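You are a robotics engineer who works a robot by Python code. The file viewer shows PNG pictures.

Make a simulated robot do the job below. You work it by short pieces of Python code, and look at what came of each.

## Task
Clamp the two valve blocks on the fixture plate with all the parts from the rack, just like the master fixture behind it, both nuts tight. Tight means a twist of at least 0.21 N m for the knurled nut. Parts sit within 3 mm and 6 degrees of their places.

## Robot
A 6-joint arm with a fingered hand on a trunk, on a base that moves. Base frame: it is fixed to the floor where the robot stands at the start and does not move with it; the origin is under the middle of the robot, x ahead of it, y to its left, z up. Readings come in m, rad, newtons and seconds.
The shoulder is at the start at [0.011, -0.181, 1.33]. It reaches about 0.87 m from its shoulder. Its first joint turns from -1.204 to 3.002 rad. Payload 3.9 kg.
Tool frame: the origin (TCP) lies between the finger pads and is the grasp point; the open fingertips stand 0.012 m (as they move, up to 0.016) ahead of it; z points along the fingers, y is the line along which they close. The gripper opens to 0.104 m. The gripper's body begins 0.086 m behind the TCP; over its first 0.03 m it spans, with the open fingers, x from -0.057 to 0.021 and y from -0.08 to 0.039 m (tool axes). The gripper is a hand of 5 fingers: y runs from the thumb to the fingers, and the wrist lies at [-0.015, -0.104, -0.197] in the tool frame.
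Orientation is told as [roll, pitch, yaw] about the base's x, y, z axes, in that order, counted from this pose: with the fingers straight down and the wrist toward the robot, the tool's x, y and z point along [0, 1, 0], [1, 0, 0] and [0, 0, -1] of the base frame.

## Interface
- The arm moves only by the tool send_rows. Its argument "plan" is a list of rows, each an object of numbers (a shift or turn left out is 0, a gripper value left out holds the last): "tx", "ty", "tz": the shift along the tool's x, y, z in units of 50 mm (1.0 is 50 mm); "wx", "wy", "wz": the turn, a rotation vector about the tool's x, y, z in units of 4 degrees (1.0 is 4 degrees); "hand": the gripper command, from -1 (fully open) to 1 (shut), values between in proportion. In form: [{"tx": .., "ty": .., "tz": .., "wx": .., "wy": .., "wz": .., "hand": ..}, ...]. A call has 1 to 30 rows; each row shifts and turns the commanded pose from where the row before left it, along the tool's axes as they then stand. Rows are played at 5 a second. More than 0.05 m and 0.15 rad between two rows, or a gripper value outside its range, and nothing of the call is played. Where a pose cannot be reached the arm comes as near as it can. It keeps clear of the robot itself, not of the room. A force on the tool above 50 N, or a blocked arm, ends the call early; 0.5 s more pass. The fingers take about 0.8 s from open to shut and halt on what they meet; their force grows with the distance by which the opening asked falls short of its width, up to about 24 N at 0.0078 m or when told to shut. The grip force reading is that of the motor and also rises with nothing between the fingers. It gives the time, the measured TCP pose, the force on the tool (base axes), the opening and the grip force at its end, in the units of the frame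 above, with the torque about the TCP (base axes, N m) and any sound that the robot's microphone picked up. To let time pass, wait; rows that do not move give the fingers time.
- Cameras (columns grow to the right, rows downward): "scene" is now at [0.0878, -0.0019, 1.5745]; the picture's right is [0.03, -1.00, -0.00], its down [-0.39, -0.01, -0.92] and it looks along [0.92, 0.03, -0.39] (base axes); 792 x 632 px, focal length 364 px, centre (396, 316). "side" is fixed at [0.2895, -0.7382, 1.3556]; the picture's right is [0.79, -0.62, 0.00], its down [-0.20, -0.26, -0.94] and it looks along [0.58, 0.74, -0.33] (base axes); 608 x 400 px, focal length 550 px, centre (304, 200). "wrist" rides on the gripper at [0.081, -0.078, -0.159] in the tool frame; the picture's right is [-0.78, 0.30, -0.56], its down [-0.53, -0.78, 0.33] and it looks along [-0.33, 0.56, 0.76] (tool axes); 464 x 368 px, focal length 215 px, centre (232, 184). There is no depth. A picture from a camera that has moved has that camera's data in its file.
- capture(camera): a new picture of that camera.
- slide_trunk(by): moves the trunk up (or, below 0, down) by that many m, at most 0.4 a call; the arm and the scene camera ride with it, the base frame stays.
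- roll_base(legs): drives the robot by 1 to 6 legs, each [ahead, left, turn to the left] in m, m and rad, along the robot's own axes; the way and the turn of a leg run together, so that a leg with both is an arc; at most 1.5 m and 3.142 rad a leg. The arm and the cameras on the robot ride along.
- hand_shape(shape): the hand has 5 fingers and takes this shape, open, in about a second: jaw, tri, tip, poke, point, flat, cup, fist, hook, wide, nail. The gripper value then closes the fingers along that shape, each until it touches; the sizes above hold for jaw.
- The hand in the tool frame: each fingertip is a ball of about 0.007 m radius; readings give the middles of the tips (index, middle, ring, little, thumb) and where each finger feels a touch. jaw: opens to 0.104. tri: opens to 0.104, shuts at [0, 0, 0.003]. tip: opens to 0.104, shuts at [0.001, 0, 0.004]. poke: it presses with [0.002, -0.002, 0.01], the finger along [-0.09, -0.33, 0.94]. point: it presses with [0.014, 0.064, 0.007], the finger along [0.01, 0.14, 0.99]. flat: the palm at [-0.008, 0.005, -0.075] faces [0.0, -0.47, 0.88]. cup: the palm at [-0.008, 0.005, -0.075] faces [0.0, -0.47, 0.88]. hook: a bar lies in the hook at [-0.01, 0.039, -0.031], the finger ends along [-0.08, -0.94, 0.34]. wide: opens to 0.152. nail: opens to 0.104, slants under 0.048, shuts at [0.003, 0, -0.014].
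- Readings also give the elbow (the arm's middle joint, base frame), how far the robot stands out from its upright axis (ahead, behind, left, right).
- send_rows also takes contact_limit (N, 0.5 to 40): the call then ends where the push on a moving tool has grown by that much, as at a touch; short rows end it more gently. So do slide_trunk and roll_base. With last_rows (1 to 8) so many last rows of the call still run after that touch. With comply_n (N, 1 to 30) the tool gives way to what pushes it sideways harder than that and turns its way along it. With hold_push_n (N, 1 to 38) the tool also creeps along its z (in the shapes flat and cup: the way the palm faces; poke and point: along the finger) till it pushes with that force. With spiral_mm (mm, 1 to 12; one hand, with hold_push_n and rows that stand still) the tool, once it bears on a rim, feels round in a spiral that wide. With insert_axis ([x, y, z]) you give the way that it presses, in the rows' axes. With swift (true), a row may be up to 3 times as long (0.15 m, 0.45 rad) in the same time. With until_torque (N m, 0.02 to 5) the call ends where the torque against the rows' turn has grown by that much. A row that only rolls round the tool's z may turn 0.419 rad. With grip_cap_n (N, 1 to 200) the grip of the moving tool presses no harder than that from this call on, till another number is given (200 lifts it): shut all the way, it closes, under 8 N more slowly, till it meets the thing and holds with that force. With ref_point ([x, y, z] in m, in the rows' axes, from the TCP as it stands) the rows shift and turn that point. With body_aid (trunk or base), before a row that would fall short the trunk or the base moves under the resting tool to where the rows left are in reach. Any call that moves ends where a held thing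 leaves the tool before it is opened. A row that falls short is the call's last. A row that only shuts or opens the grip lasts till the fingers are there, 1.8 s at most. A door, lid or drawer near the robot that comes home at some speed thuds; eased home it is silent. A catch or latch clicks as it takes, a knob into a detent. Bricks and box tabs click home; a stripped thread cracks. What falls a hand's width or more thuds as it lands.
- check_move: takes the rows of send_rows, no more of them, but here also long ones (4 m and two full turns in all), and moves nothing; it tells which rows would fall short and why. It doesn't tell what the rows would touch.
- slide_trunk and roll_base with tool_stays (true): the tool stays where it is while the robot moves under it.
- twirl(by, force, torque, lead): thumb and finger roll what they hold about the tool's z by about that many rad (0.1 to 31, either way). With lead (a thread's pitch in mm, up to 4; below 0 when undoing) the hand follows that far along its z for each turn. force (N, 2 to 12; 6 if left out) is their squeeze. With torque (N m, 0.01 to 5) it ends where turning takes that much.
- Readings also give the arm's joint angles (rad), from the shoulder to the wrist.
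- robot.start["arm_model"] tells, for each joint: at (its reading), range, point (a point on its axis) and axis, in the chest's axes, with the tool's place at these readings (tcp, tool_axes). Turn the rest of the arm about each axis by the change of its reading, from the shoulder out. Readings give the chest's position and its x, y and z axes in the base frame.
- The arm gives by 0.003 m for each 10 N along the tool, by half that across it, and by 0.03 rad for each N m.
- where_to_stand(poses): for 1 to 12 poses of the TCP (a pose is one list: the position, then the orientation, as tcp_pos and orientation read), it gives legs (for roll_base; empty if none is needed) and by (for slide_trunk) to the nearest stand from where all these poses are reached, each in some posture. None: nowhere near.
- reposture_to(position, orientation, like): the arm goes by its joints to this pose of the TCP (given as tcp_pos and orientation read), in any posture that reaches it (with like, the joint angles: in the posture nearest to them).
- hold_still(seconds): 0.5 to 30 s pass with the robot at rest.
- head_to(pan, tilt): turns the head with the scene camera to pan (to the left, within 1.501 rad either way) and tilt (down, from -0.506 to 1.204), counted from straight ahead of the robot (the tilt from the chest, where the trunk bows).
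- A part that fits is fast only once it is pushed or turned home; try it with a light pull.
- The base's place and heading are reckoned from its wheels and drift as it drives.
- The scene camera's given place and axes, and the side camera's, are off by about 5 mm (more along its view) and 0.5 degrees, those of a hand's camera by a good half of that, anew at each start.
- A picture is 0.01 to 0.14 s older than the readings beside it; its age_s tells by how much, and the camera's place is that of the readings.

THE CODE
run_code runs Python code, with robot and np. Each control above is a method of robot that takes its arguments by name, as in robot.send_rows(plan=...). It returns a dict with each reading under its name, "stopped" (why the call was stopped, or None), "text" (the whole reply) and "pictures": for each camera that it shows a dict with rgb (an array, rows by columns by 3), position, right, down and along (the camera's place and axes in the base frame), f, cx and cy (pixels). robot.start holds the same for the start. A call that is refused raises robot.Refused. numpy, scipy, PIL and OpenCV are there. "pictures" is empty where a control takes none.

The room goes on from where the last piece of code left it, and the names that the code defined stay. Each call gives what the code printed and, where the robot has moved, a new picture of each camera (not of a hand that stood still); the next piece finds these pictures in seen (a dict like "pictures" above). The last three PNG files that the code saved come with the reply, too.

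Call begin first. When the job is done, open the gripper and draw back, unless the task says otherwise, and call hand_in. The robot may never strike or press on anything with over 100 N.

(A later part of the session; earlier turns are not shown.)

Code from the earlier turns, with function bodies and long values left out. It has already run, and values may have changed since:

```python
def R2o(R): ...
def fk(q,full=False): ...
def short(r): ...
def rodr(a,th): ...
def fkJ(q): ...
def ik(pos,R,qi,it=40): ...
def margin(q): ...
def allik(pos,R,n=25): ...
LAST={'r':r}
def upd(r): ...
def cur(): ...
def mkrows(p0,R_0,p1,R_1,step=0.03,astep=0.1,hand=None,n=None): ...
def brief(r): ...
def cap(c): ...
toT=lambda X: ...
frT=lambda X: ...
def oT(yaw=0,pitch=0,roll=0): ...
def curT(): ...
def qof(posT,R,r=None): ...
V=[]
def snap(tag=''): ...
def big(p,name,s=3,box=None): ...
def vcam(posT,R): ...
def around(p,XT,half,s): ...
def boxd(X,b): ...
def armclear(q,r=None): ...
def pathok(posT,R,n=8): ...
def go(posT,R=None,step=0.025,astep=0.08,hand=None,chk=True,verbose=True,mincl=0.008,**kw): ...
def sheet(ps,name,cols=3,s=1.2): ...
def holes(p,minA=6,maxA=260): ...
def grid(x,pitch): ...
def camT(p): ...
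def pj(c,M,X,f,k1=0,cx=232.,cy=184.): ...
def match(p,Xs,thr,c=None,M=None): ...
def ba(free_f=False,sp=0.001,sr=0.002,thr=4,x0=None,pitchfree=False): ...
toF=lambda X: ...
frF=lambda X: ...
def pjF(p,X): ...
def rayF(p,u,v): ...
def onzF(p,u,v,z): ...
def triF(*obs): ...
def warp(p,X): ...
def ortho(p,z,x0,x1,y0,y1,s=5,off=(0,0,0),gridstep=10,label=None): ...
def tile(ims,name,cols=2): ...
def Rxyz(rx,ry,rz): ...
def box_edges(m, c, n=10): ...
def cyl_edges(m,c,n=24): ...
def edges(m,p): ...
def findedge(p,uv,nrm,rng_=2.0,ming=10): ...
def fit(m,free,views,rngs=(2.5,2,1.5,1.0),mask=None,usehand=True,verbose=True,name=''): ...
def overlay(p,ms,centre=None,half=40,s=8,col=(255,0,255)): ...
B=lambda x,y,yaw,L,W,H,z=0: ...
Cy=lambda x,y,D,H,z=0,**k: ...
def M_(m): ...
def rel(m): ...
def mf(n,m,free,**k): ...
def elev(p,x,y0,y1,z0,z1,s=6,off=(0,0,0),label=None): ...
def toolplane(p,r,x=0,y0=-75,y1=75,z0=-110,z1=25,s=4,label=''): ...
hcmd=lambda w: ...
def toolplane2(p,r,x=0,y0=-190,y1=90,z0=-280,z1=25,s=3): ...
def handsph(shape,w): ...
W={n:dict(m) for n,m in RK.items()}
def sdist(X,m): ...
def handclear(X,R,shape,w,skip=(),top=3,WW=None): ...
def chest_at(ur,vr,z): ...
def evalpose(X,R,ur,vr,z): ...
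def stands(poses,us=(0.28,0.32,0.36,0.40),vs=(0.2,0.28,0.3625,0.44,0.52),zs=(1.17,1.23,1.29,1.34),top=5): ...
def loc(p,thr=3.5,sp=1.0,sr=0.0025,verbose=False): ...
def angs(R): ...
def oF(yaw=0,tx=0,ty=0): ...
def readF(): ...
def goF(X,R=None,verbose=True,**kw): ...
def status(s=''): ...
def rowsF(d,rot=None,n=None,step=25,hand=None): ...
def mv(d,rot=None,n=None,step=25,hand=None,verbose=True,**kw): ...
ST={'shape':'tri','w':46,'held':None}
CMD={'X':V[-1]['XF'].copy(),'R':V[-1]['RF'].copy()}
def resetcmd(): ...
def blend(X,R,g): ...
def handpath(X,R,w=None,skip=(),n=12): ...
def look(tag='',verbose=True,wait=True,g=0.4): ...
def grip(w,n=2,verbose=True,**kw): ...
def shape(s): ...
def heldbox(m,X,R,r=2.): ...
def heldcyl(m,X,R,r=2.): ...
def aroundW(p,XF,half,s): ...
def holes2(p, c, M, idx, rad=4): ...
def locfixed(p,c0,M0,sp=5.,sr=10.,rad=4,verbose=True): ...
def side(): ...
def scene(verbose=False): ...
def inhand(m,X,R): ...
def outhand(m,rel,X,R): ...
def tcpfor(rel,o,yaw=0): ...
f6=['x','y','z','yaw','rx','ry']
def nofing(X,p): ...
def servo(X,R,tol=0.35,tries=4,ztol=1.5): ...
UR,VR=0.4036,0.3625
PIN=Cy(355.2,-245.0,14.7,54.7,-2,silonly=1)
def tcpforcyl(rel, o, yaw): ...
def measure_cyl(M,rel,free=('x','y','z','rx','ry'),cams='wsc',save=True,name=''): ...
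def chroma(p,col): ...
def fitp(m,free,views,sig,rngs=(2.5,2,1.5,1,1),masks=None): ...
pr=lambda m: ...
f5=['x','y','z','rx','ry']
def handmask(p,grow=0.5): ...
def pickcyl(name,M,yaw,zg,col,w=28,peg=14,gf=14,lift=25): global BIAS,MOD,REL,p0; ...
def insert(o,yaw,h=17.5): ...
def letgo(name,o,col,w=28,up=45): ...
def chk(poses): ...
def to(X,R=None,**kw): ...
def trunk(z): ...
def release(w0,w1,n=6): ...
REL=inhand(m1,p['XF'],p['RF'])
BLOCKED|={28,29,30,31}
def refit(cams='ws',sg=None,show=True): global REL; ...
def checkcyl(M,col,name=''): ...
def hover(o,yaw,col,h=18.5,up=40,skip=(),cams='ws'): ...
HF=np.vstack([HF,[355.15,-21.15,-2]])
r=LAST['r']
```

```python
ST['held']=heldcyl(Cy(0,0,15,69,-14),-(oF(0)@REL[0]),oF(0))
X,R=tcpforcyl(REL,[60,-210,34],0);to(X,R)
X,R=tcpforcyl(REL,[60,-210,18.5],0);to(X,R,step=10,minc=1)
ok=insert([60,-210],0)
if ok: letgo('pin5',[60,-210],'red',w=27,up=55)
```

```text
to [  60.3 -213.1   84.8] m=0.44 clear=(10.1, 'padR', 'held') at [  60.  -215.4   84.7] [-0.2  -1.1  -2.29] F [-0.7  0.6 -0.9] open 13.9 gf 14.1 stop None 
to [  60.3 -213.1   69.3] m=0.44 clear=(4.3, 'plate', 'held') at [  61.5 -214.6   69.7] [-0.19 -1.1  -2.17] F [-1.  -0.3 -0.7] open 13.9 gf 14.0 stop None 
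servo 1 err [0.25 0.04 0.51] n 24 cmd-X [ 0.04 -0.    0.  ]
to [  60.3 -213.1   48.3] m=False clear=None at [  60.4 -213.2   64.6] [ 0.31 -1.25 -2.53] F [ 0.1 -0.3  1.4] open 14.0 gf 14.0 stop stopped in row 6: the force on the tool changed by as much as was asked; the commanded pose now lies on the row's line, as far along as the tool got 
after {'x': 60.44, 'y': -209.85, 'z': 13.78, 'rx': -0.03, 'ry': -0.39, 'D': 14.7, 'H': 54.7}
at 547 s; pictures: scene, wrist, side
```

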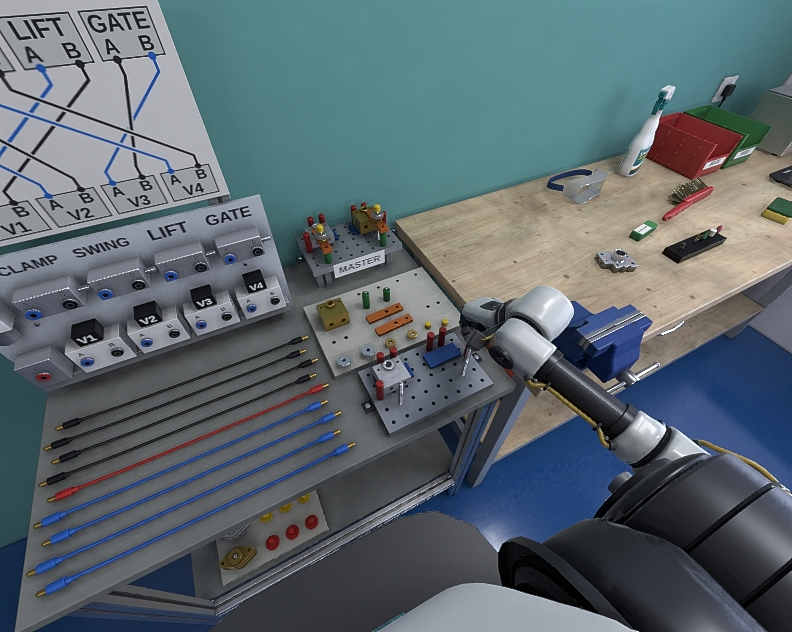

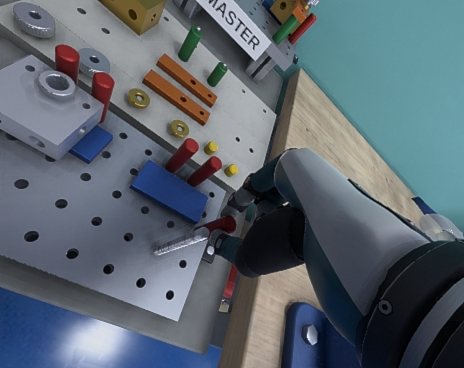

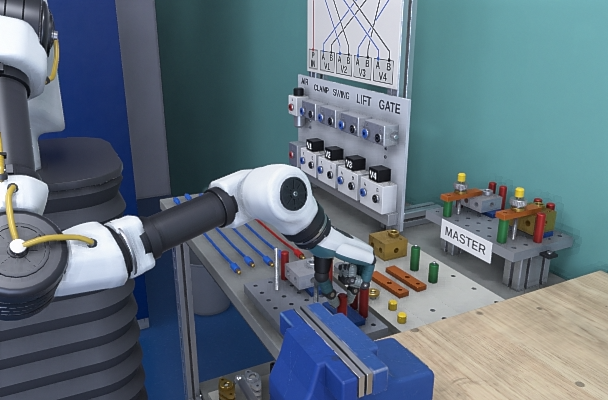

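```python
def tapin(o,yaw,rim,offs,travel,ok_below,lim=2.5,M=None):
    for d in offs:
        p=V[-1]
        X,R=tcpforcyl(REL,[o[0]+d[0],o[1]+d[1],rim+1.8],yaw)
        to(X,R,chk=False,verbose=False);p=servo(X,R,tol=0.3,tries=3,ztol=1.2)
        r=to(X-[0,0,travel],R,chk=False,step=1.2,contact_limit=lim,verbose=False)
        p=look(g=0,verbose=False);m=outhand(MOD,REL,p['XF'],p['RF']);print(d,'after',pr(m),'F',r['wrist_force'],'gf',r['grasp_force'])
        if m['z']<ok_below: return True
        CMD['X'],CMD['R']=p['XF'].copy(),p['RF'].copy()
    return False
p=V[-1];CMD['X'],CMD['R']=p['XF'].copy(),p['RF'].copy()
ok=tapin([60,-210],0,13.8,[(-0.3,0),(-0.2,-0.6),(-0.2,0.6)],18,2)
print(ok)
if ok: to(CMD['X']+[0,0,-1.5],chk=False,n=1,tail=3)
else: refit('wsc')
```

```text
servo 1 err [0.16 0.1  0.33] n 23 cmd-X [-0.12  0.11 -0.04]
(-0.3, 0) after {'x': 60.14, 'y': -210.74, 'z': -0.03, 'rx': -0.12, 'ry': 0.26, 'D': 14.7, 'H': 54.7} F [-0.1, 0.8, 0.2] gf 14.0
True
to [  60.  -213.4   48.8] m=False clear=None at [  60.1 -213.3   49.9] [-0.03 -1.38 -2.12] F [-0.5  0.5  3.6] open 13.9 gf 14.1 stop None
at 555 s; pictures: scene, wrist, side
```

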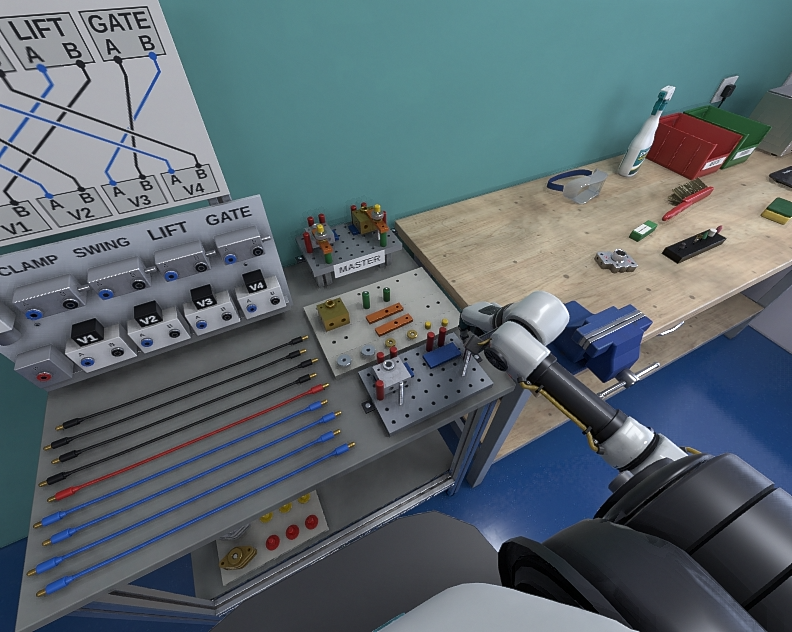

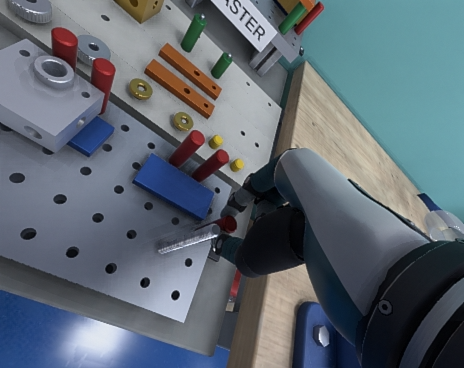

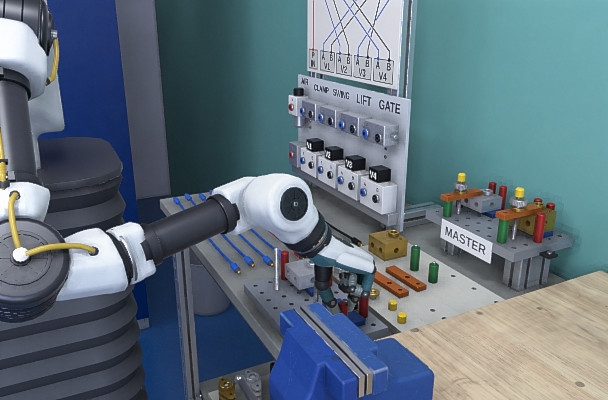

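```python
letgo('pin5',[60,-210],'red',w=27,up=55)
HF=np.vstack([HF,[355.15,34.85,-2]])
for ln in (0,-8,-12,-15):
    for off in (3,6):
        R=oF(90,0,ln)
        print(ln,off,'pick',handclear(np.array([302.2+off,9.9,29]),R,'tri',72,skip=('brass',),top=2),[round(float(evalpose(np.array([302.2+off,9.9,29]),R,UR,VR,z)[0]),2) for z in (1.2,1.24,1.28)],
          'place',handclear(np.array([81+off,-168,43]),R,'tri',60,top=2),handclear(np.array([84+off,-172,41]),R,'tri',70,top=2),[round(float(evalpose(np.array([84+off,-172,41]),R,UR,VR,z)[0]),2) for z in (1.24,1.3,1.34)])
```

```text
pin5 {'x': 60.3, 'y': -210.71, 'z': 0.72, 'rx': -0.99, 'ry': -0.27, 'D': 14.7, 'H': 54.7, '_n': [36, 23]}
0 3 pick [(20.2, 'rack', 'index'), (20.3, 'brassB', 'ring')] [-1.0, -1.0, -1.0] place [(7.3, 'pin5', 'thumb'), (18.7, 'pin3', 'middle')] [(10.7, 'pin5', 'thumb'), (16.3, 'pin3', 'ring')] [0.08, 0.12, 0.17]
0 6 pick [(20.2, 'rack', 'index'), (20.9, 'brassB', 'ring')] [-1.0, -1.0, -1.0] place [(10.2, 'pin5', 'thumb'), (16.3, 'pin3', 'middle')] [(13.6, 'pin5', 'thumb'), (14.6, 'pin3', 'middle')] [0.07, 0.12, 0.17]
-8 3 pick [(19.0, 'rack', 'index'), (22.8, 'brassB', 'ring')] [0.29, -1.0, -1.0] place [(5.2, 'pin5', 'thumb'), (18.3, 'pin3', 'middle')] [(8.7, 'pin5', 'thumb'), (16.6, 'pin3', 'middle')] [0.27, 0.29, 0.32]
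-8 6 pick [(19.0, 'rack', 'index'), (23.0, 'brassB', 'ring')] [0.31, -1.0, -1.0] place [(8.1, 'pin5', 'thumb'), (15.9, 'pin3', 'middle')] [(11.4, 'pin5', 'thumb'), (14.3, 'pin3', 'middle')] [0.26, 0.28, 0.31]
-12 3 pick [(18.4, 'rack', 'index'), (24.0, 'brassB', 'ring')] [0.29, 0.41, -1.0] place [(4.2, 'pin5', 'thumb'), (18.2, 'pin3', 'middle')] [(7.4, 'pin5', 'thumb'), (16.4, 'pin3', 'middle')] [0.38, 0.38, 0.4]
-12 6 pick [(18.4, 'rack', 'index'), (24.1, 'brassB', 'ring')] [0.3, 0.43, -1.0] place [(7.1, 'pin5', 'thumb'), (15.8, 'pin3', 'middle')] [(10.0, 'pin5', 'thumb'), (14.2, 'pin3', 'middle')] [0.37, 0.37, 0.4]
-15 3 pick [(18.0, 'rack', 'index'), (24.8, 'brassB', 'ring')] [0.29, 0.41, 0.46] place [(3.4, 'pin5', 'thumb'), (18.1, 'pin3', 'middle')] [(6.3, 'pin5', 'thumb'), (16.4, 'pin3', 'middle')] [0.47, 0.45, 0.47]
-15 6 pick [(18.0, 'rack', 'index'), (24.8, 'brassB', 'ring')] [0.3, 0.42, 0.46] place [(6.1, 'pin5', 'thumb'), (15.7, 'pin3', 'middle')] [(8.9, 'pin5', 'thumb'), (14.2, 'pin3', 'middle')] [0.45, 0.45, 0.46]
at 559 s; pictures: scene, wrist, side, b.png
```

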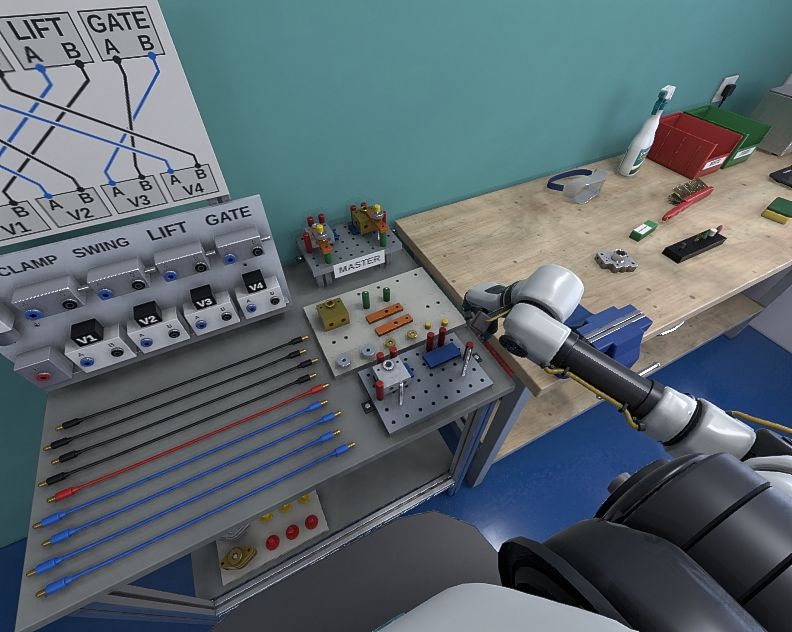

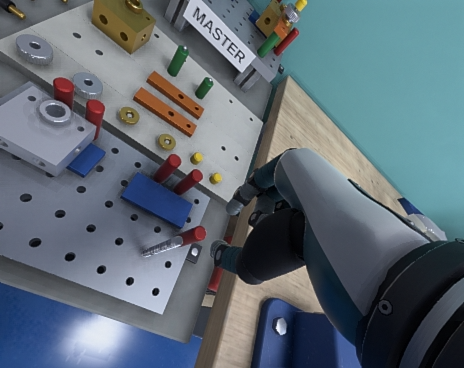

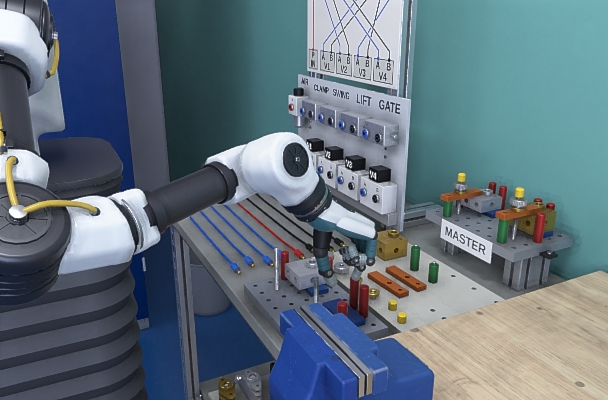

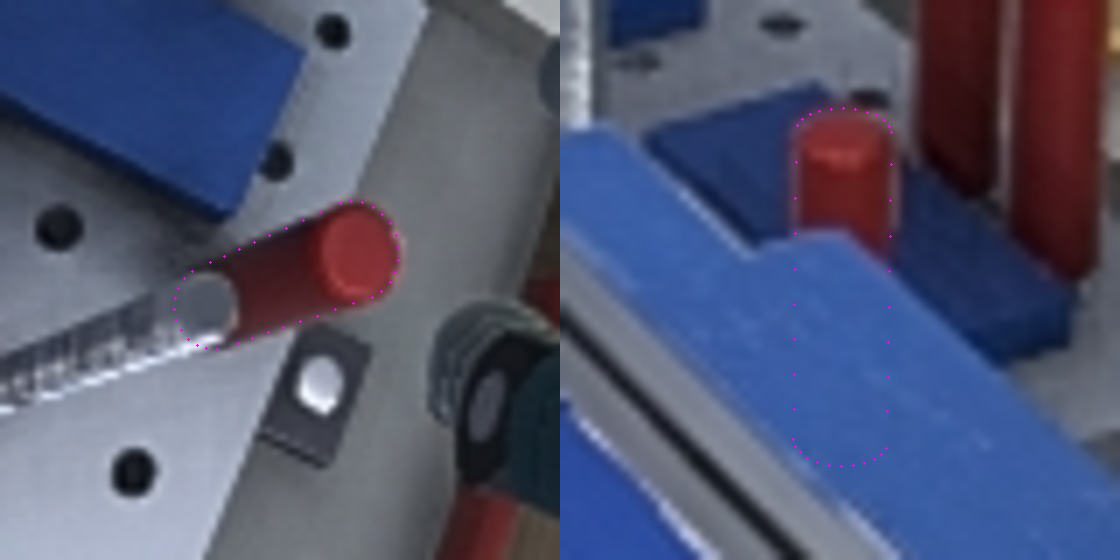

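```python
to([160,-170,125],oF(10),verbose=False)
shape('tri');grip(73,n=0,verbose=False)
to([230,-50,110],oF(60,0,-8),verbose=False)
trunk(1.24)
BR=B(302.15,9.9,-0.14,56,60,38,-2)
R=oF(90,0,-13);X=np.array([302.15+4,9.9,28.5])
to(X+[-5,0,50],R);p=look()
to(X,R,step=10,skip=('brass','brassB'));p=servo(X,R,tol=0.7)
r=grip(0,n=3,grip_cap_n=200)
p0=look(g=0)
m=fitp(BR,['x','y','yaw'],[p0,side()],dict(x=2,y=2,yaw=2),masks=handmask(p0));print(pr(m))
MOD=BR;REL=inhand(m,p0['XF'],p0['RF']);ST['held']=heldbox(m,p0['XF'],p0['RF']);del W['brass'],W['brassB'];ST['w']=58
to(CMD['X']+[0,0,10],chk=False,step=2.5,tail=3)
refit('ws')
```

```text
trunk [0.4494, 0.2737, 1.2409] None shift [-0.4  0.2  0.8]
to [301.2   9.9  78.5] m=0.23 clear=(32.7, 'brass', 'index') at [302.7  11.2  78.6] [ 89.8   -0.1  -13.06] F [-0.2 -1.1 -0.2] open 73.6 gf 0.0 stop None 
loc n 5 e 0.01 corr [-0.  -0.  -0.7 -1.4 -0.3  0.9] tcpF [302.17  10.64  78.28] ang [ 89.74  -0.11 -12.95]
to [306.2   9.9  28.5] m=0.3 clear=(17.8, 'rack', 'index') at [307.7   8.7  28.4] [ 89.68  -0.13 -13.06] F [0.1 0.  0.4] open 73.6 gf 0.1 stop None 
servo 0 err [-0.16  0.12  0.24] n 2 cmd-X [ 0.23 -0.17 -0.01]
grip at [307.9   8.9  28.3] [ 89.5   -0.28 -13.06] F [ 0.2  0.9 -0.1] open 50.7 gf 23.9 stop None 
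   tips [[8.6, 34.4, 4.5], [-7.4, 34.1, 4.5], [-0.1, -35.1, 3.2]]
loc n 2 e 0.02 corr [-0.9 -0.1  0.5  0.9  0.6 -0.9] tcpF [306.21  10.21  28.45] ang [ 89.56  -0.14 -12.96]
{'x': 302.05, 'y': 9.9, 'z': -2.0, 'yaw': -0.14, 'H': 38.0, '_n': [64, 61]}
to [306.4   9.7  38.5] m=False clear=None at [308.    8.6  38. ] [ 89.8   -0.16 -13.06] F [-0.1  0.2 -9.6] open 48.8 gf 24.1 stop None 
 pred {'x': 302.23, 'y': 9.66, 'z': 7.55, 'yaw': 0.05, 'rx': 0.15, 'ry': -0.02, 'H': 38.0} 
 fit  {'x': 302.78, 'y': 9.78, 'z': 6.54, 'yaw': -0.26, 'rx': 0.42, 'ry': -2.42, 'H': 38.0, '_n': [56, 61]} gf 24.4
at 578 s; pictures: scene, wrist, side, a.png
```

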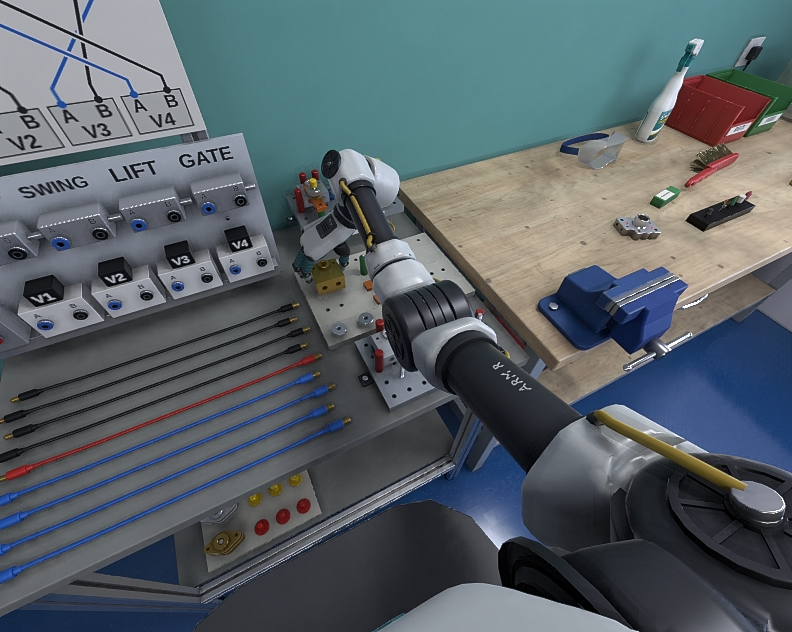

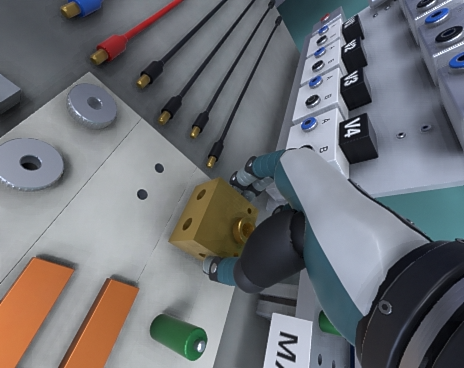

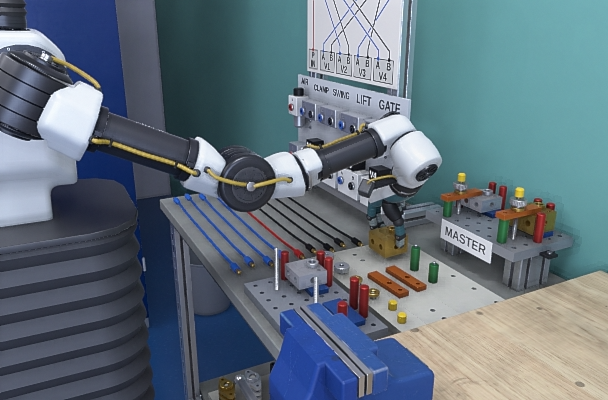

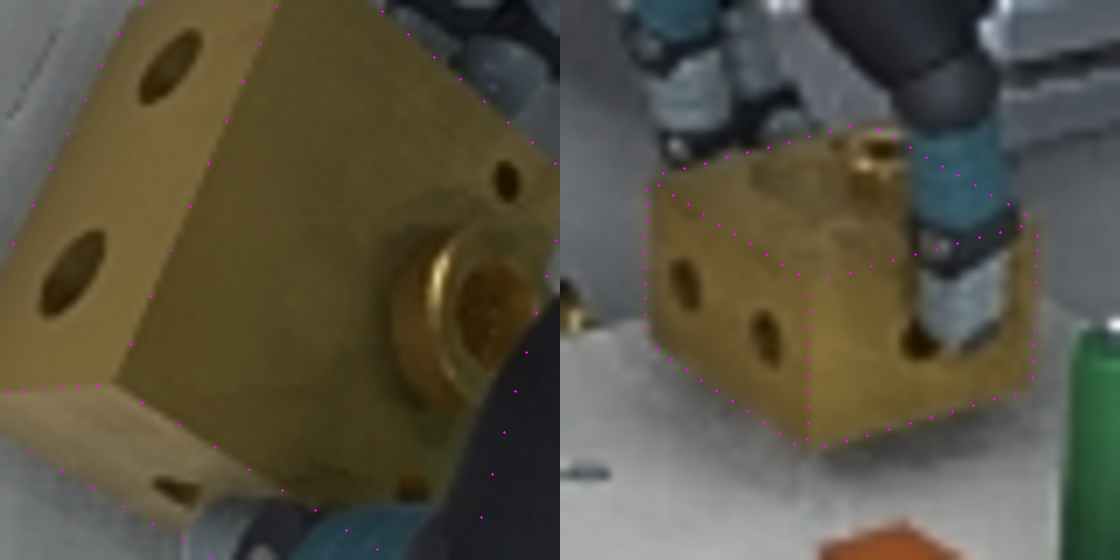

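```python
upd(robot.hold_still(seconds=4));refit('ws')
to(CMD['X']+[-6,0,4],chk=False,step=6);to(CMD['X']+[6,0,-2],chk=False,step=6)
refit('ws');print(LAST['r']['touch'],LAST['r']['moment'])
```

```text
pred {'x': 302.15, 'y': 10.11, 'z': 6.47, 'yaw': -0.26, 'rx': 0.43, 'ry': -2.4, 'H': 38.0} 
 fit  {'x': 302.45, 'y': 9.92, 'z': 6.66, 'yaw': 0.18, 'rx': 0.11, 'ry': -1.43, 'H': 38.0, '_n': [60, 64]} gf 24.2
to [300.4   9.7  42.5] m=False clear=None at [300.9   9.5  41.6] [ 89.68  -0.19 -13.06] F [ 0.6  0.5 -9. ] open 48.3 gf 24.6 stop None 
to [306.4   9.7  40.5] m=False clear=None at [306.4   9.7  39.8] [ 89.8   -0.16 -13.06] F [ -1.   -0.1 -10.1] open 48.3 gf 24.0 stop None 
 pred {'x': 302.24, 'y': 10.35, 'z': 8.57, 'yaw': 0.21, 'rx': 0.1, 'ry': -1.47, 'H': 38.0} 
 fit  {'x': 302.3, 'y': 10.38, 'z': 8.57, 'yaw': 0.35, 'rx': 0.12, 'ry': -1.49, 'H': 38.0, '_n': [60, 66]} gf 24.0
[[0.0085, 0.0295, 0.0036], [-0.0085, 0.03, 0.0049], None, None, [0.0005, -0.0297, 0.0032]] [-0.01, -0.01, -0.01]
at 584 s; pictures: scene, wrist, side, a.png
```

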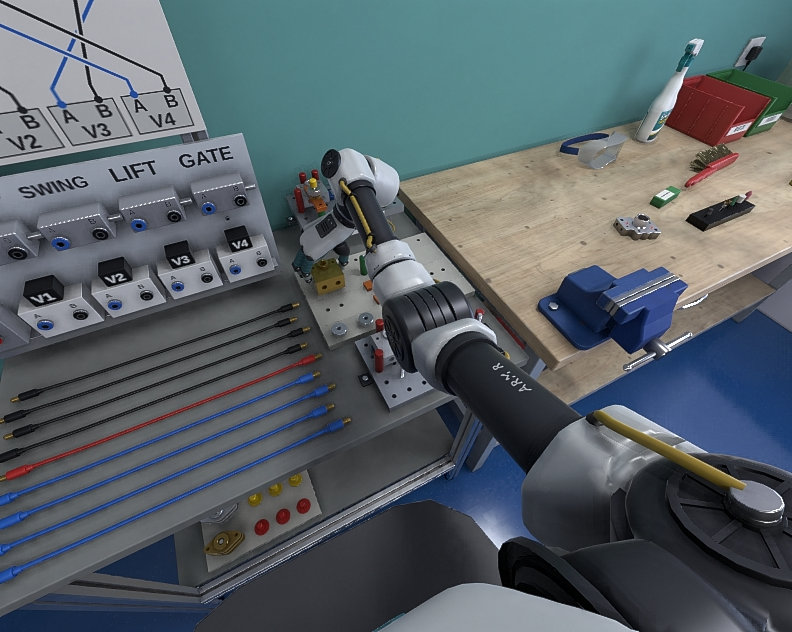

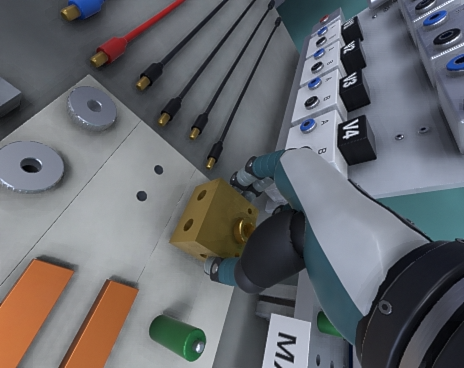

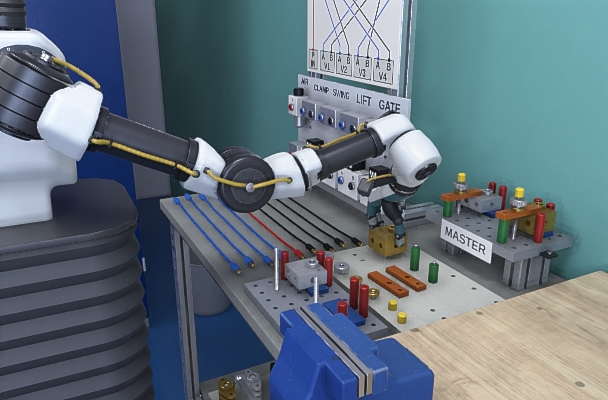

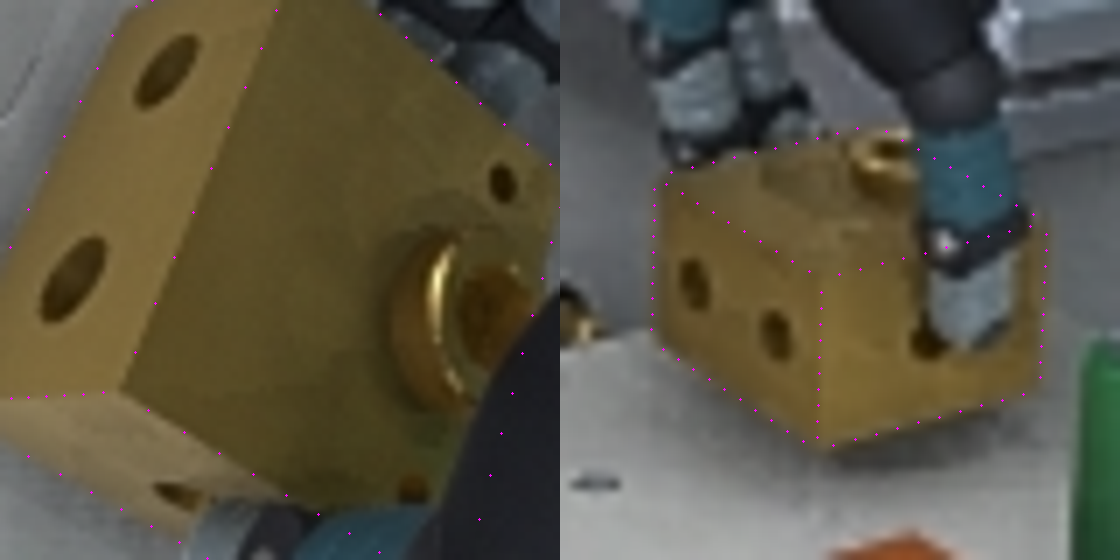

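```python
p=V[-1];ST['held']=heldbox(outhand(BR,REL,p['XF'],p['RF']),p['XF'],p['RF'])
def carry(o,yaw=0,**k):
    X,R=tcpfor(REL,o,yaw);return to(X,R,**k)
carry([290,10,25],step=8)
carry([235,0,40],step=10)
carry([215,-160,66],step=12)
trunk(1.30)
carry([79.5,-166,66],step=12)
refit('wsc',show=False)
carry([79.5,-167,40],step=8)
refit('wsc',show=False)
carry([80,-167.5,15],step=6)
refit('wsc')
```

```text
to [294.   10.3  56.2] m=0.3 clear=(12.4, 'rack', 'held') at [293.8  10.5  56.1] [ 89.45   0.   -11.57] F [ 0.7 -0.8 -9.3] open 48.3 gf 23.5 stop None 
to [239.    0.3  71.2] m=0.12 clear=(27.5, 'rack', 'held') at [237.4   1.1  70. ] [ 89.56   0.03 -11.57] F [-0.5  0.5 -9.6] open 48.3 gf 23.9 stop None 
to [ 219.  -159.7   97.2] m=0.07 clear=(35.8, 'nut1', 'held') at [ 219.2 -159.8   96.5] [ 89.56   0.14 -11.58] F [-0.7 -0.7 -9. ] open 48.3 gf 23.6 stop None 
trunk [0.4439, 0.2738, 1.2964] None shift [-0.2 -0.7 -0.7]
to [  83.5 -165.7   97.2] m=0.16 clear=(10.5, 'pin3', 'held') at [  82.9 -166.1   99.4] [ 89.56   0.03 -11.57] F [  0.4   0.1 -10. ] open 47.6 gf 23.6 stop None 
 pred {'x': 77.79, 'y': -165.37, 'z': 67.36, 'yaw': 0.1, 'rx': 0.24, 'ry': -0.08, 'H': 38.0} 
 fit  {'x': 78.81, 'y': -166.04, 'z': 66.43, 'yaw': 0.13, 'rx': -0.11, 'ry': -3.62, 'H': 38.0, '_n': [49, 66, 59]} gf 23.7
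to [  84.5 -166.2   71.9] m=0.27 clear=(6.1, 'pin3', 'held') at [  86.8 -164.8   71.6] [89.39  0.09 -8.19] F [ 0.9  0.2 -9.6] open 48.0 gf 24.0 stop None 
 pred {'x': 79.19, 'y': -166.6, 'z': 39.93, 'yaw': -0.12, 'rx': -0.18, 'ry': -0.18, 'H': 38.0} 
 fit  {'x': 79.78, 'y': -166.6, 'z': 39.83, 'yaw': -0.21, 'rx': -0.11, 'ry': -1.04, 'H': 38.0, '_n': [42, 57, 63]} gf 23.7
to [  84.9 -166.6   46.9] m=0.27 clear=(2.8, 'pin3', 'held') at [  86.1 -167.5   46.4] [89.28  0.2  -7.22] F [-0.6 -0.2 -9.4] open 48.1 gf 24.2 stop None 
 pred {'x': 80.3, 'y': -167.25, 'z': 14.84, 'yaw': -0.23, 'rx': 0.08, 'ry': 0.1, 'H': 38.0} 
 fit  {'x': 79.95, 'y': -166.77, 'z': 14.41, 'yaw': -0.94, 'rx': 0.41, 'ry': 0.16, 'H': 38.0, '_n': [36, 50, 64]} gf 24.1
at 600 s; pictures: scene, wrist, side, a.png
```

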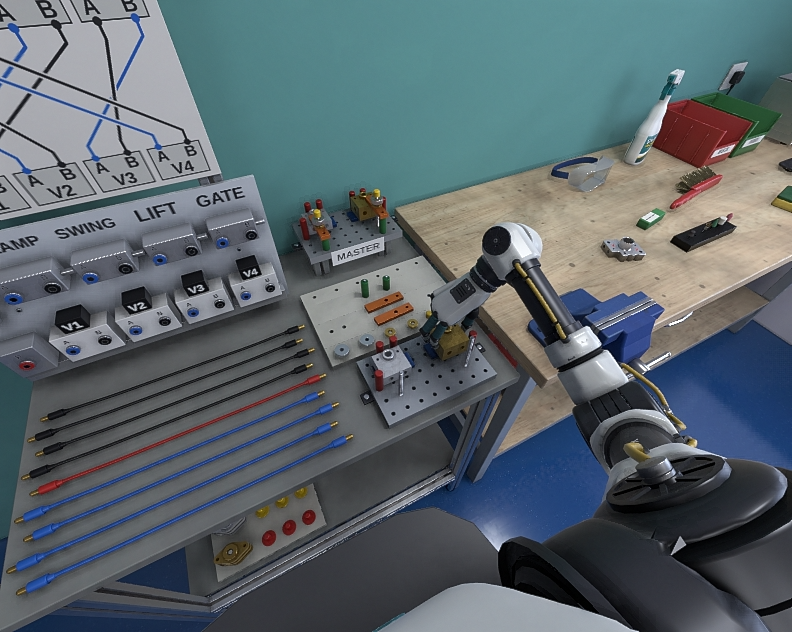

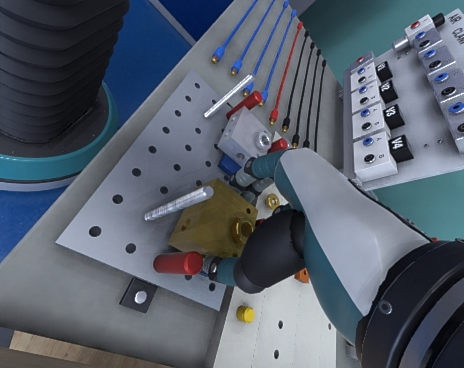

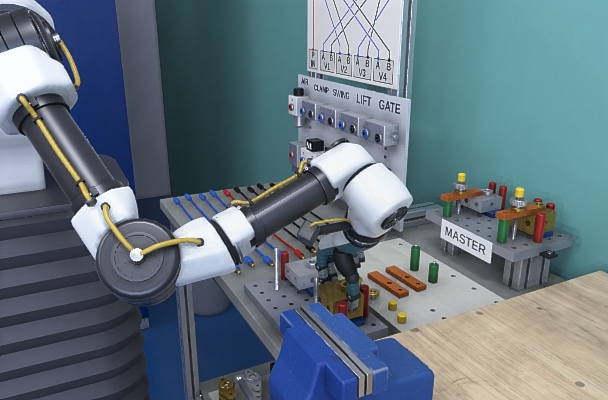

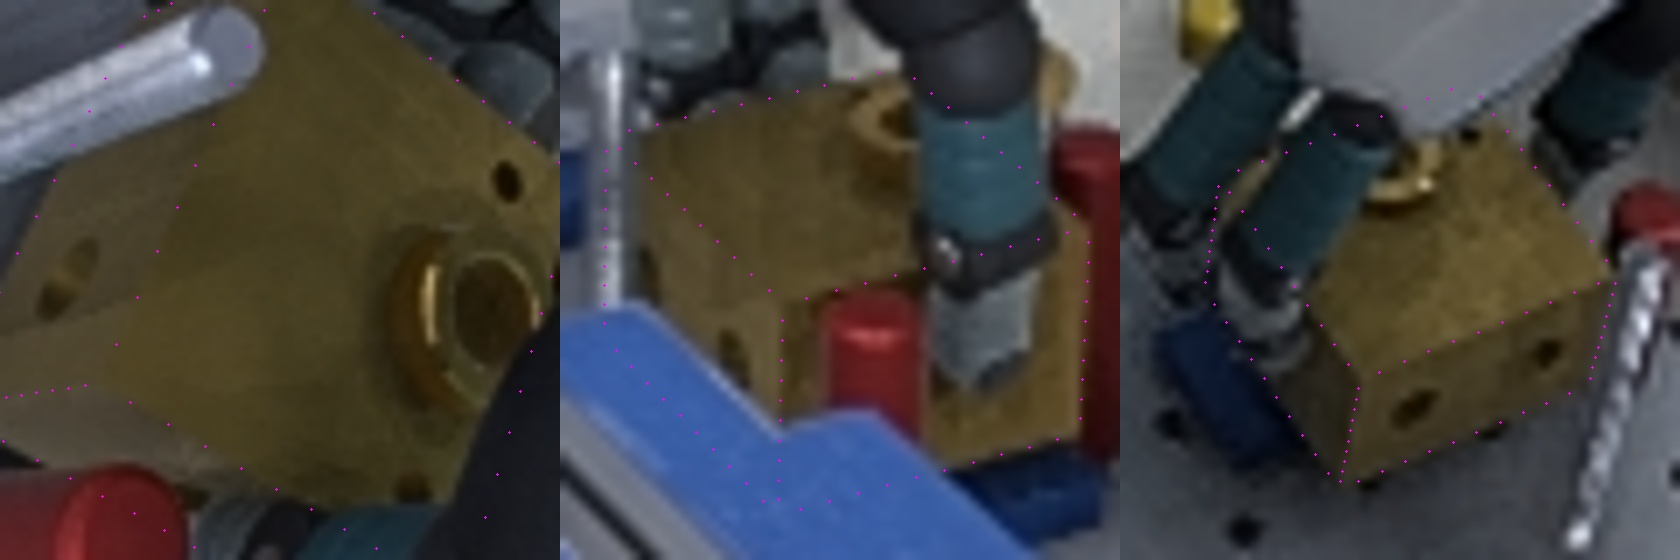

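```python
carry([82.5,-170.2,12.2],yaw=-0.3,chk=False,step=2,contact_limit=3)
refit('wsc',show=False)
X,R=tcpfor(REL,[83.9,-171.8,11.3]);to(X,R,chk=False,step=1,contact_limit=3,tail=1)
p=servo(X,R,tol=0.45,tries=3);print(pr(outhand(BR,REL,p['XF'],p['RF'])));status()
r=to(X-[0,0,6],R,chk=False,step=1,contact_limit=9)
p=look(g=0);print(pr(outhand(BR,REL,p['XF'],p['RF'])));status()
refit('wsc')
```

```text
to [  87.7 -169.6   44.5] m=False clear=None at [  89.3 -169.7   44.4] [89.8  -0.37 -7.33] F [-0.7 -0.4 -9.2] open 47.8 gf 24.0 stop None 
 pred {'x': 83.03, 'y': -170.96, 'z': 11.91, 'yaw': -0.44, 'rx': -0.2, 'ry': -0.03, 'H': 38.0} 
 fit  {'x': 83.76, 'y': -171.18, 'z': 12.06, 'yaw': 0.85, 'rx': -0.32, 'ry': -0.35, 'H': 38.0, '_n': [49, 44, 60]} gf 24.2
to [  88.6 -171.1   43.4] m=False clear=None at [  89.4 -173.3   43.3] [89.11 -0.05 -6.88] F [-0.4  0.3 -9.3] open 48.1 gf 24.2 stop None 
servo 1 err [ 0.18 -0.07  0.16] n 16 cmd-X [0. 0. 0.]
{'x': 84.02, 'y': -171.86, 'z': 11.47, 'yaw': 0.13, 'rx': 0.03, 'ry': 0.11, 'H': 38.0}
 at [  89.2 -172.8   43.5] [89.11 -0.16 -6.87] F [-0.2  0.3 -9.9] open 48.1 gf 24.6 stop None 
to [  88.6 -171.1   37.4] m=False clear=None at [  89.2 -170.7   41.7] [88.99 -0.23 -6.82] F [-0.1  0.8 -7. ] open 48.5 gf 24.0 stop stopped in row 6: the force on the tool changed by as much as was asked; the commanded pose now lies on the row's line, as far along as the tool got 
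loc n 16 e 0.03 corr [-0.1  0.8 -0.8 -1.9  1.2  1. ] tcpF [  88.63 -170.71   41.64] ang [89.02 -0.2  -6.76]
{'x': 83.9, 'y': -171.44, 'z': 9.5, 'yaw': 0.12, 'rx': -0.07, 'ry': 0.1, 'H': 38.0}
 at [  89.2 -170.6   41.7] [88.99 -0.23 -6.82] F [-0.1 -0.3 -6.6] open 48.5 gf 23.3 stop None 
 pred {'x': 83.92, 'y': -171.36, 'z': 9.46, 'yaw': 0.13, 'rx': -0.06, 'ry': 0.08, 'H': 38.0} 
 fit  {'x': 84.03, 'y': -171.55, 'z': 9.86, 'yaw': -1.09, 'rx': 0.0, 'ry': -0.0, 'H': 38.0, '_n': [42, 49, 63]} gf 24.0
at 606 s; pictures: scene, wrist, side, a.png
```

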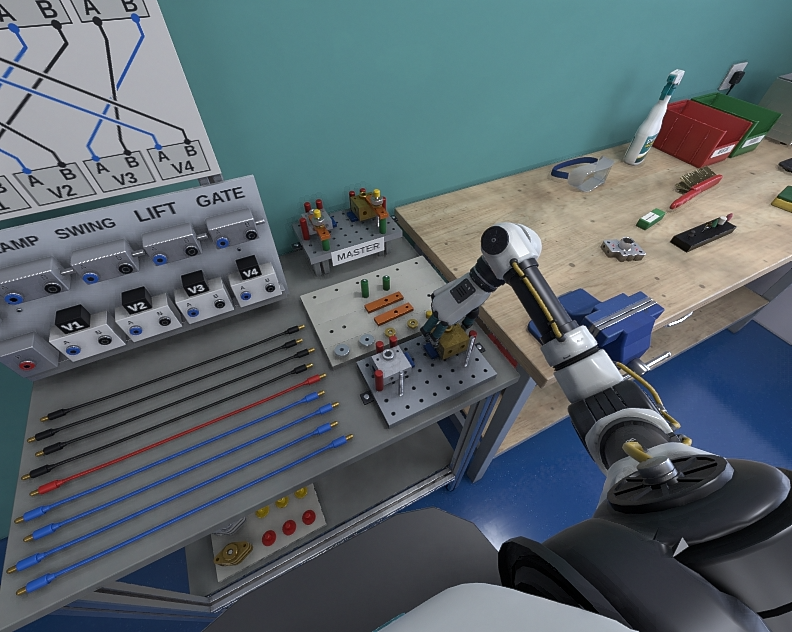

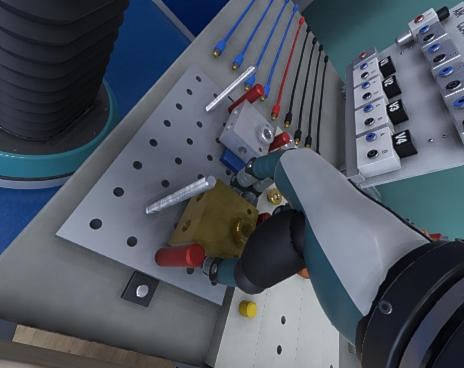

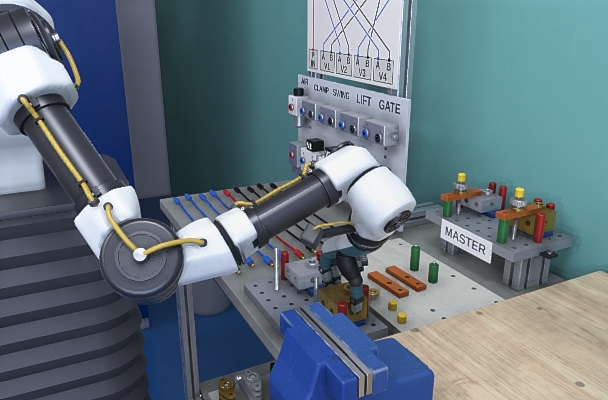

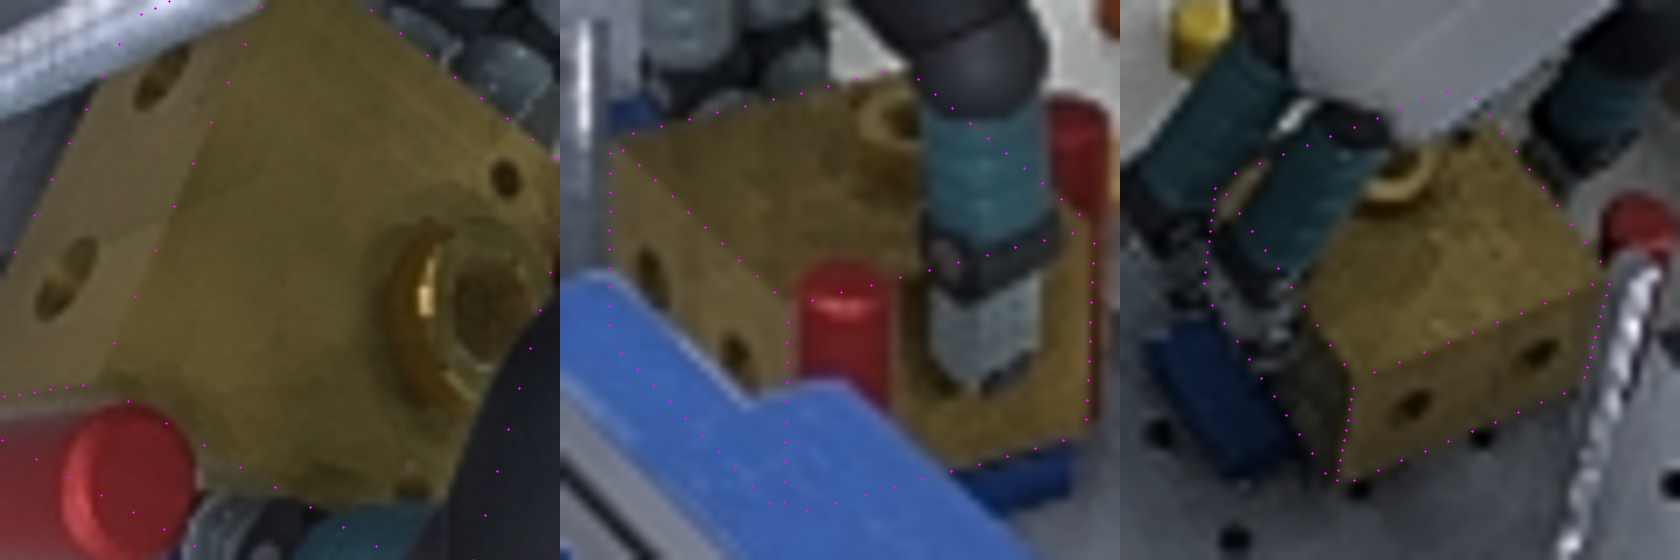

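```python
to(CMD['X']+[0,0,-2],chk=False,n=2,tail=2)
release(52,70,8)
W['brass']=B(84,-171.6,0,56,60,38,10);W['brassB']=Cy(101,-171.6,20,44,10);BLOCKED|={21,22}
to(CMD['X']+[0,0,45],skip=('brass',),step=10)
pa=look()
to([140,-190,115],oF(40))
pb=look();ps=side();pc=scene()
m=fit(W['brass'],f6,[pa,pb,ps,pc],name='brass')
for n in ('pin3','pin4','pin5'): fit(dict(W[n],D=14.7,H=54.7,silonly=1,nobot=1),['x','y','z'],[pa,pb,ps,pc],name=n,mask=lambda X,p:X[:,2]>45)
tile([overlay(pb,[m],half=60,s=5),overlay(ps,[m],half=30,s=10),overlay(pc,[m],half=30,s=10)],'a.png',3)
```

```text
to [  89.  -170.7   39.7] m=False clear=None at [  89.5 -170.4   41.4] [89.11 -0.22 -6.93] F [-1.2 -1.2 -2.8] open 48.5 gf 23.8 stop None 
release at [  90.  -170.9   41.1] [89.11 -0.1  -6.7 ] F [-0.2  0.  -0.7] open 72.4 gf 0.0 stop None 
to [  89.  -170.7   84.7] m=0.22 clear=(10.2, 'pin5', 'thumb') at [  90.2 -171.4   84.4] [89.11 -0.1  -6.7 ] F [0.2 0.4 0.1] open 72.4 gf 0.0 stop None 
loc n 21 e 0.03 corr [-0.7  1.3 -0.1 -1.8 -0.2 -0.4] tcpF [  89.59 -170.96   83.72] ang [89.02 -0.11 -6.77]
to [ 140. -190.  115.] m=0.27 clear=(26.3, 'pin3', 'middle') at [ 140.3 -190.9  114.3] [40.13  0.18 -0.22] F [-0.3 -0.5  0.2] open 72.4 gf 0.0 stop None 
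loc n 23 e 0.05 corr [-0.8 -0.5 -0.5 -0.9  0.4 -0.5] tcpF [ 140.31 -189.8   114.44] ang [40.14  0.14 -0.29]
brass {'x': 84.41, 'y': -170.95, 'z': 10.01, 'yaw': -0.82, 'L': 56, 'W': 60, 'H': 38, 'rx': -0.08, 'ry': -0.13} n 265 med 0.11
pin3 {'x': 120.07, 'y': -149.74, 'z': 0.98, 'D': 14.7, 'H': 54.7, 'silonly': 1, 'nobot': 1} n 46 med 0.14
pin4 {'x': 120.43, 'y': -179.5, 'z': -0.2, 'D': 14.7, 'H': 54.7, 'silonly': 1, 'nobot': 1} n 46 med 0.14
pin5 {'x': 60.36, 'y': -209.73, 'z': -0.22, 'D': 14.7, 'H': 54.7, 'silonly': 1, 'nobot': 1} n 60 med 0.19
at 616 s; pictures: scene, wrist, side, a.png
```

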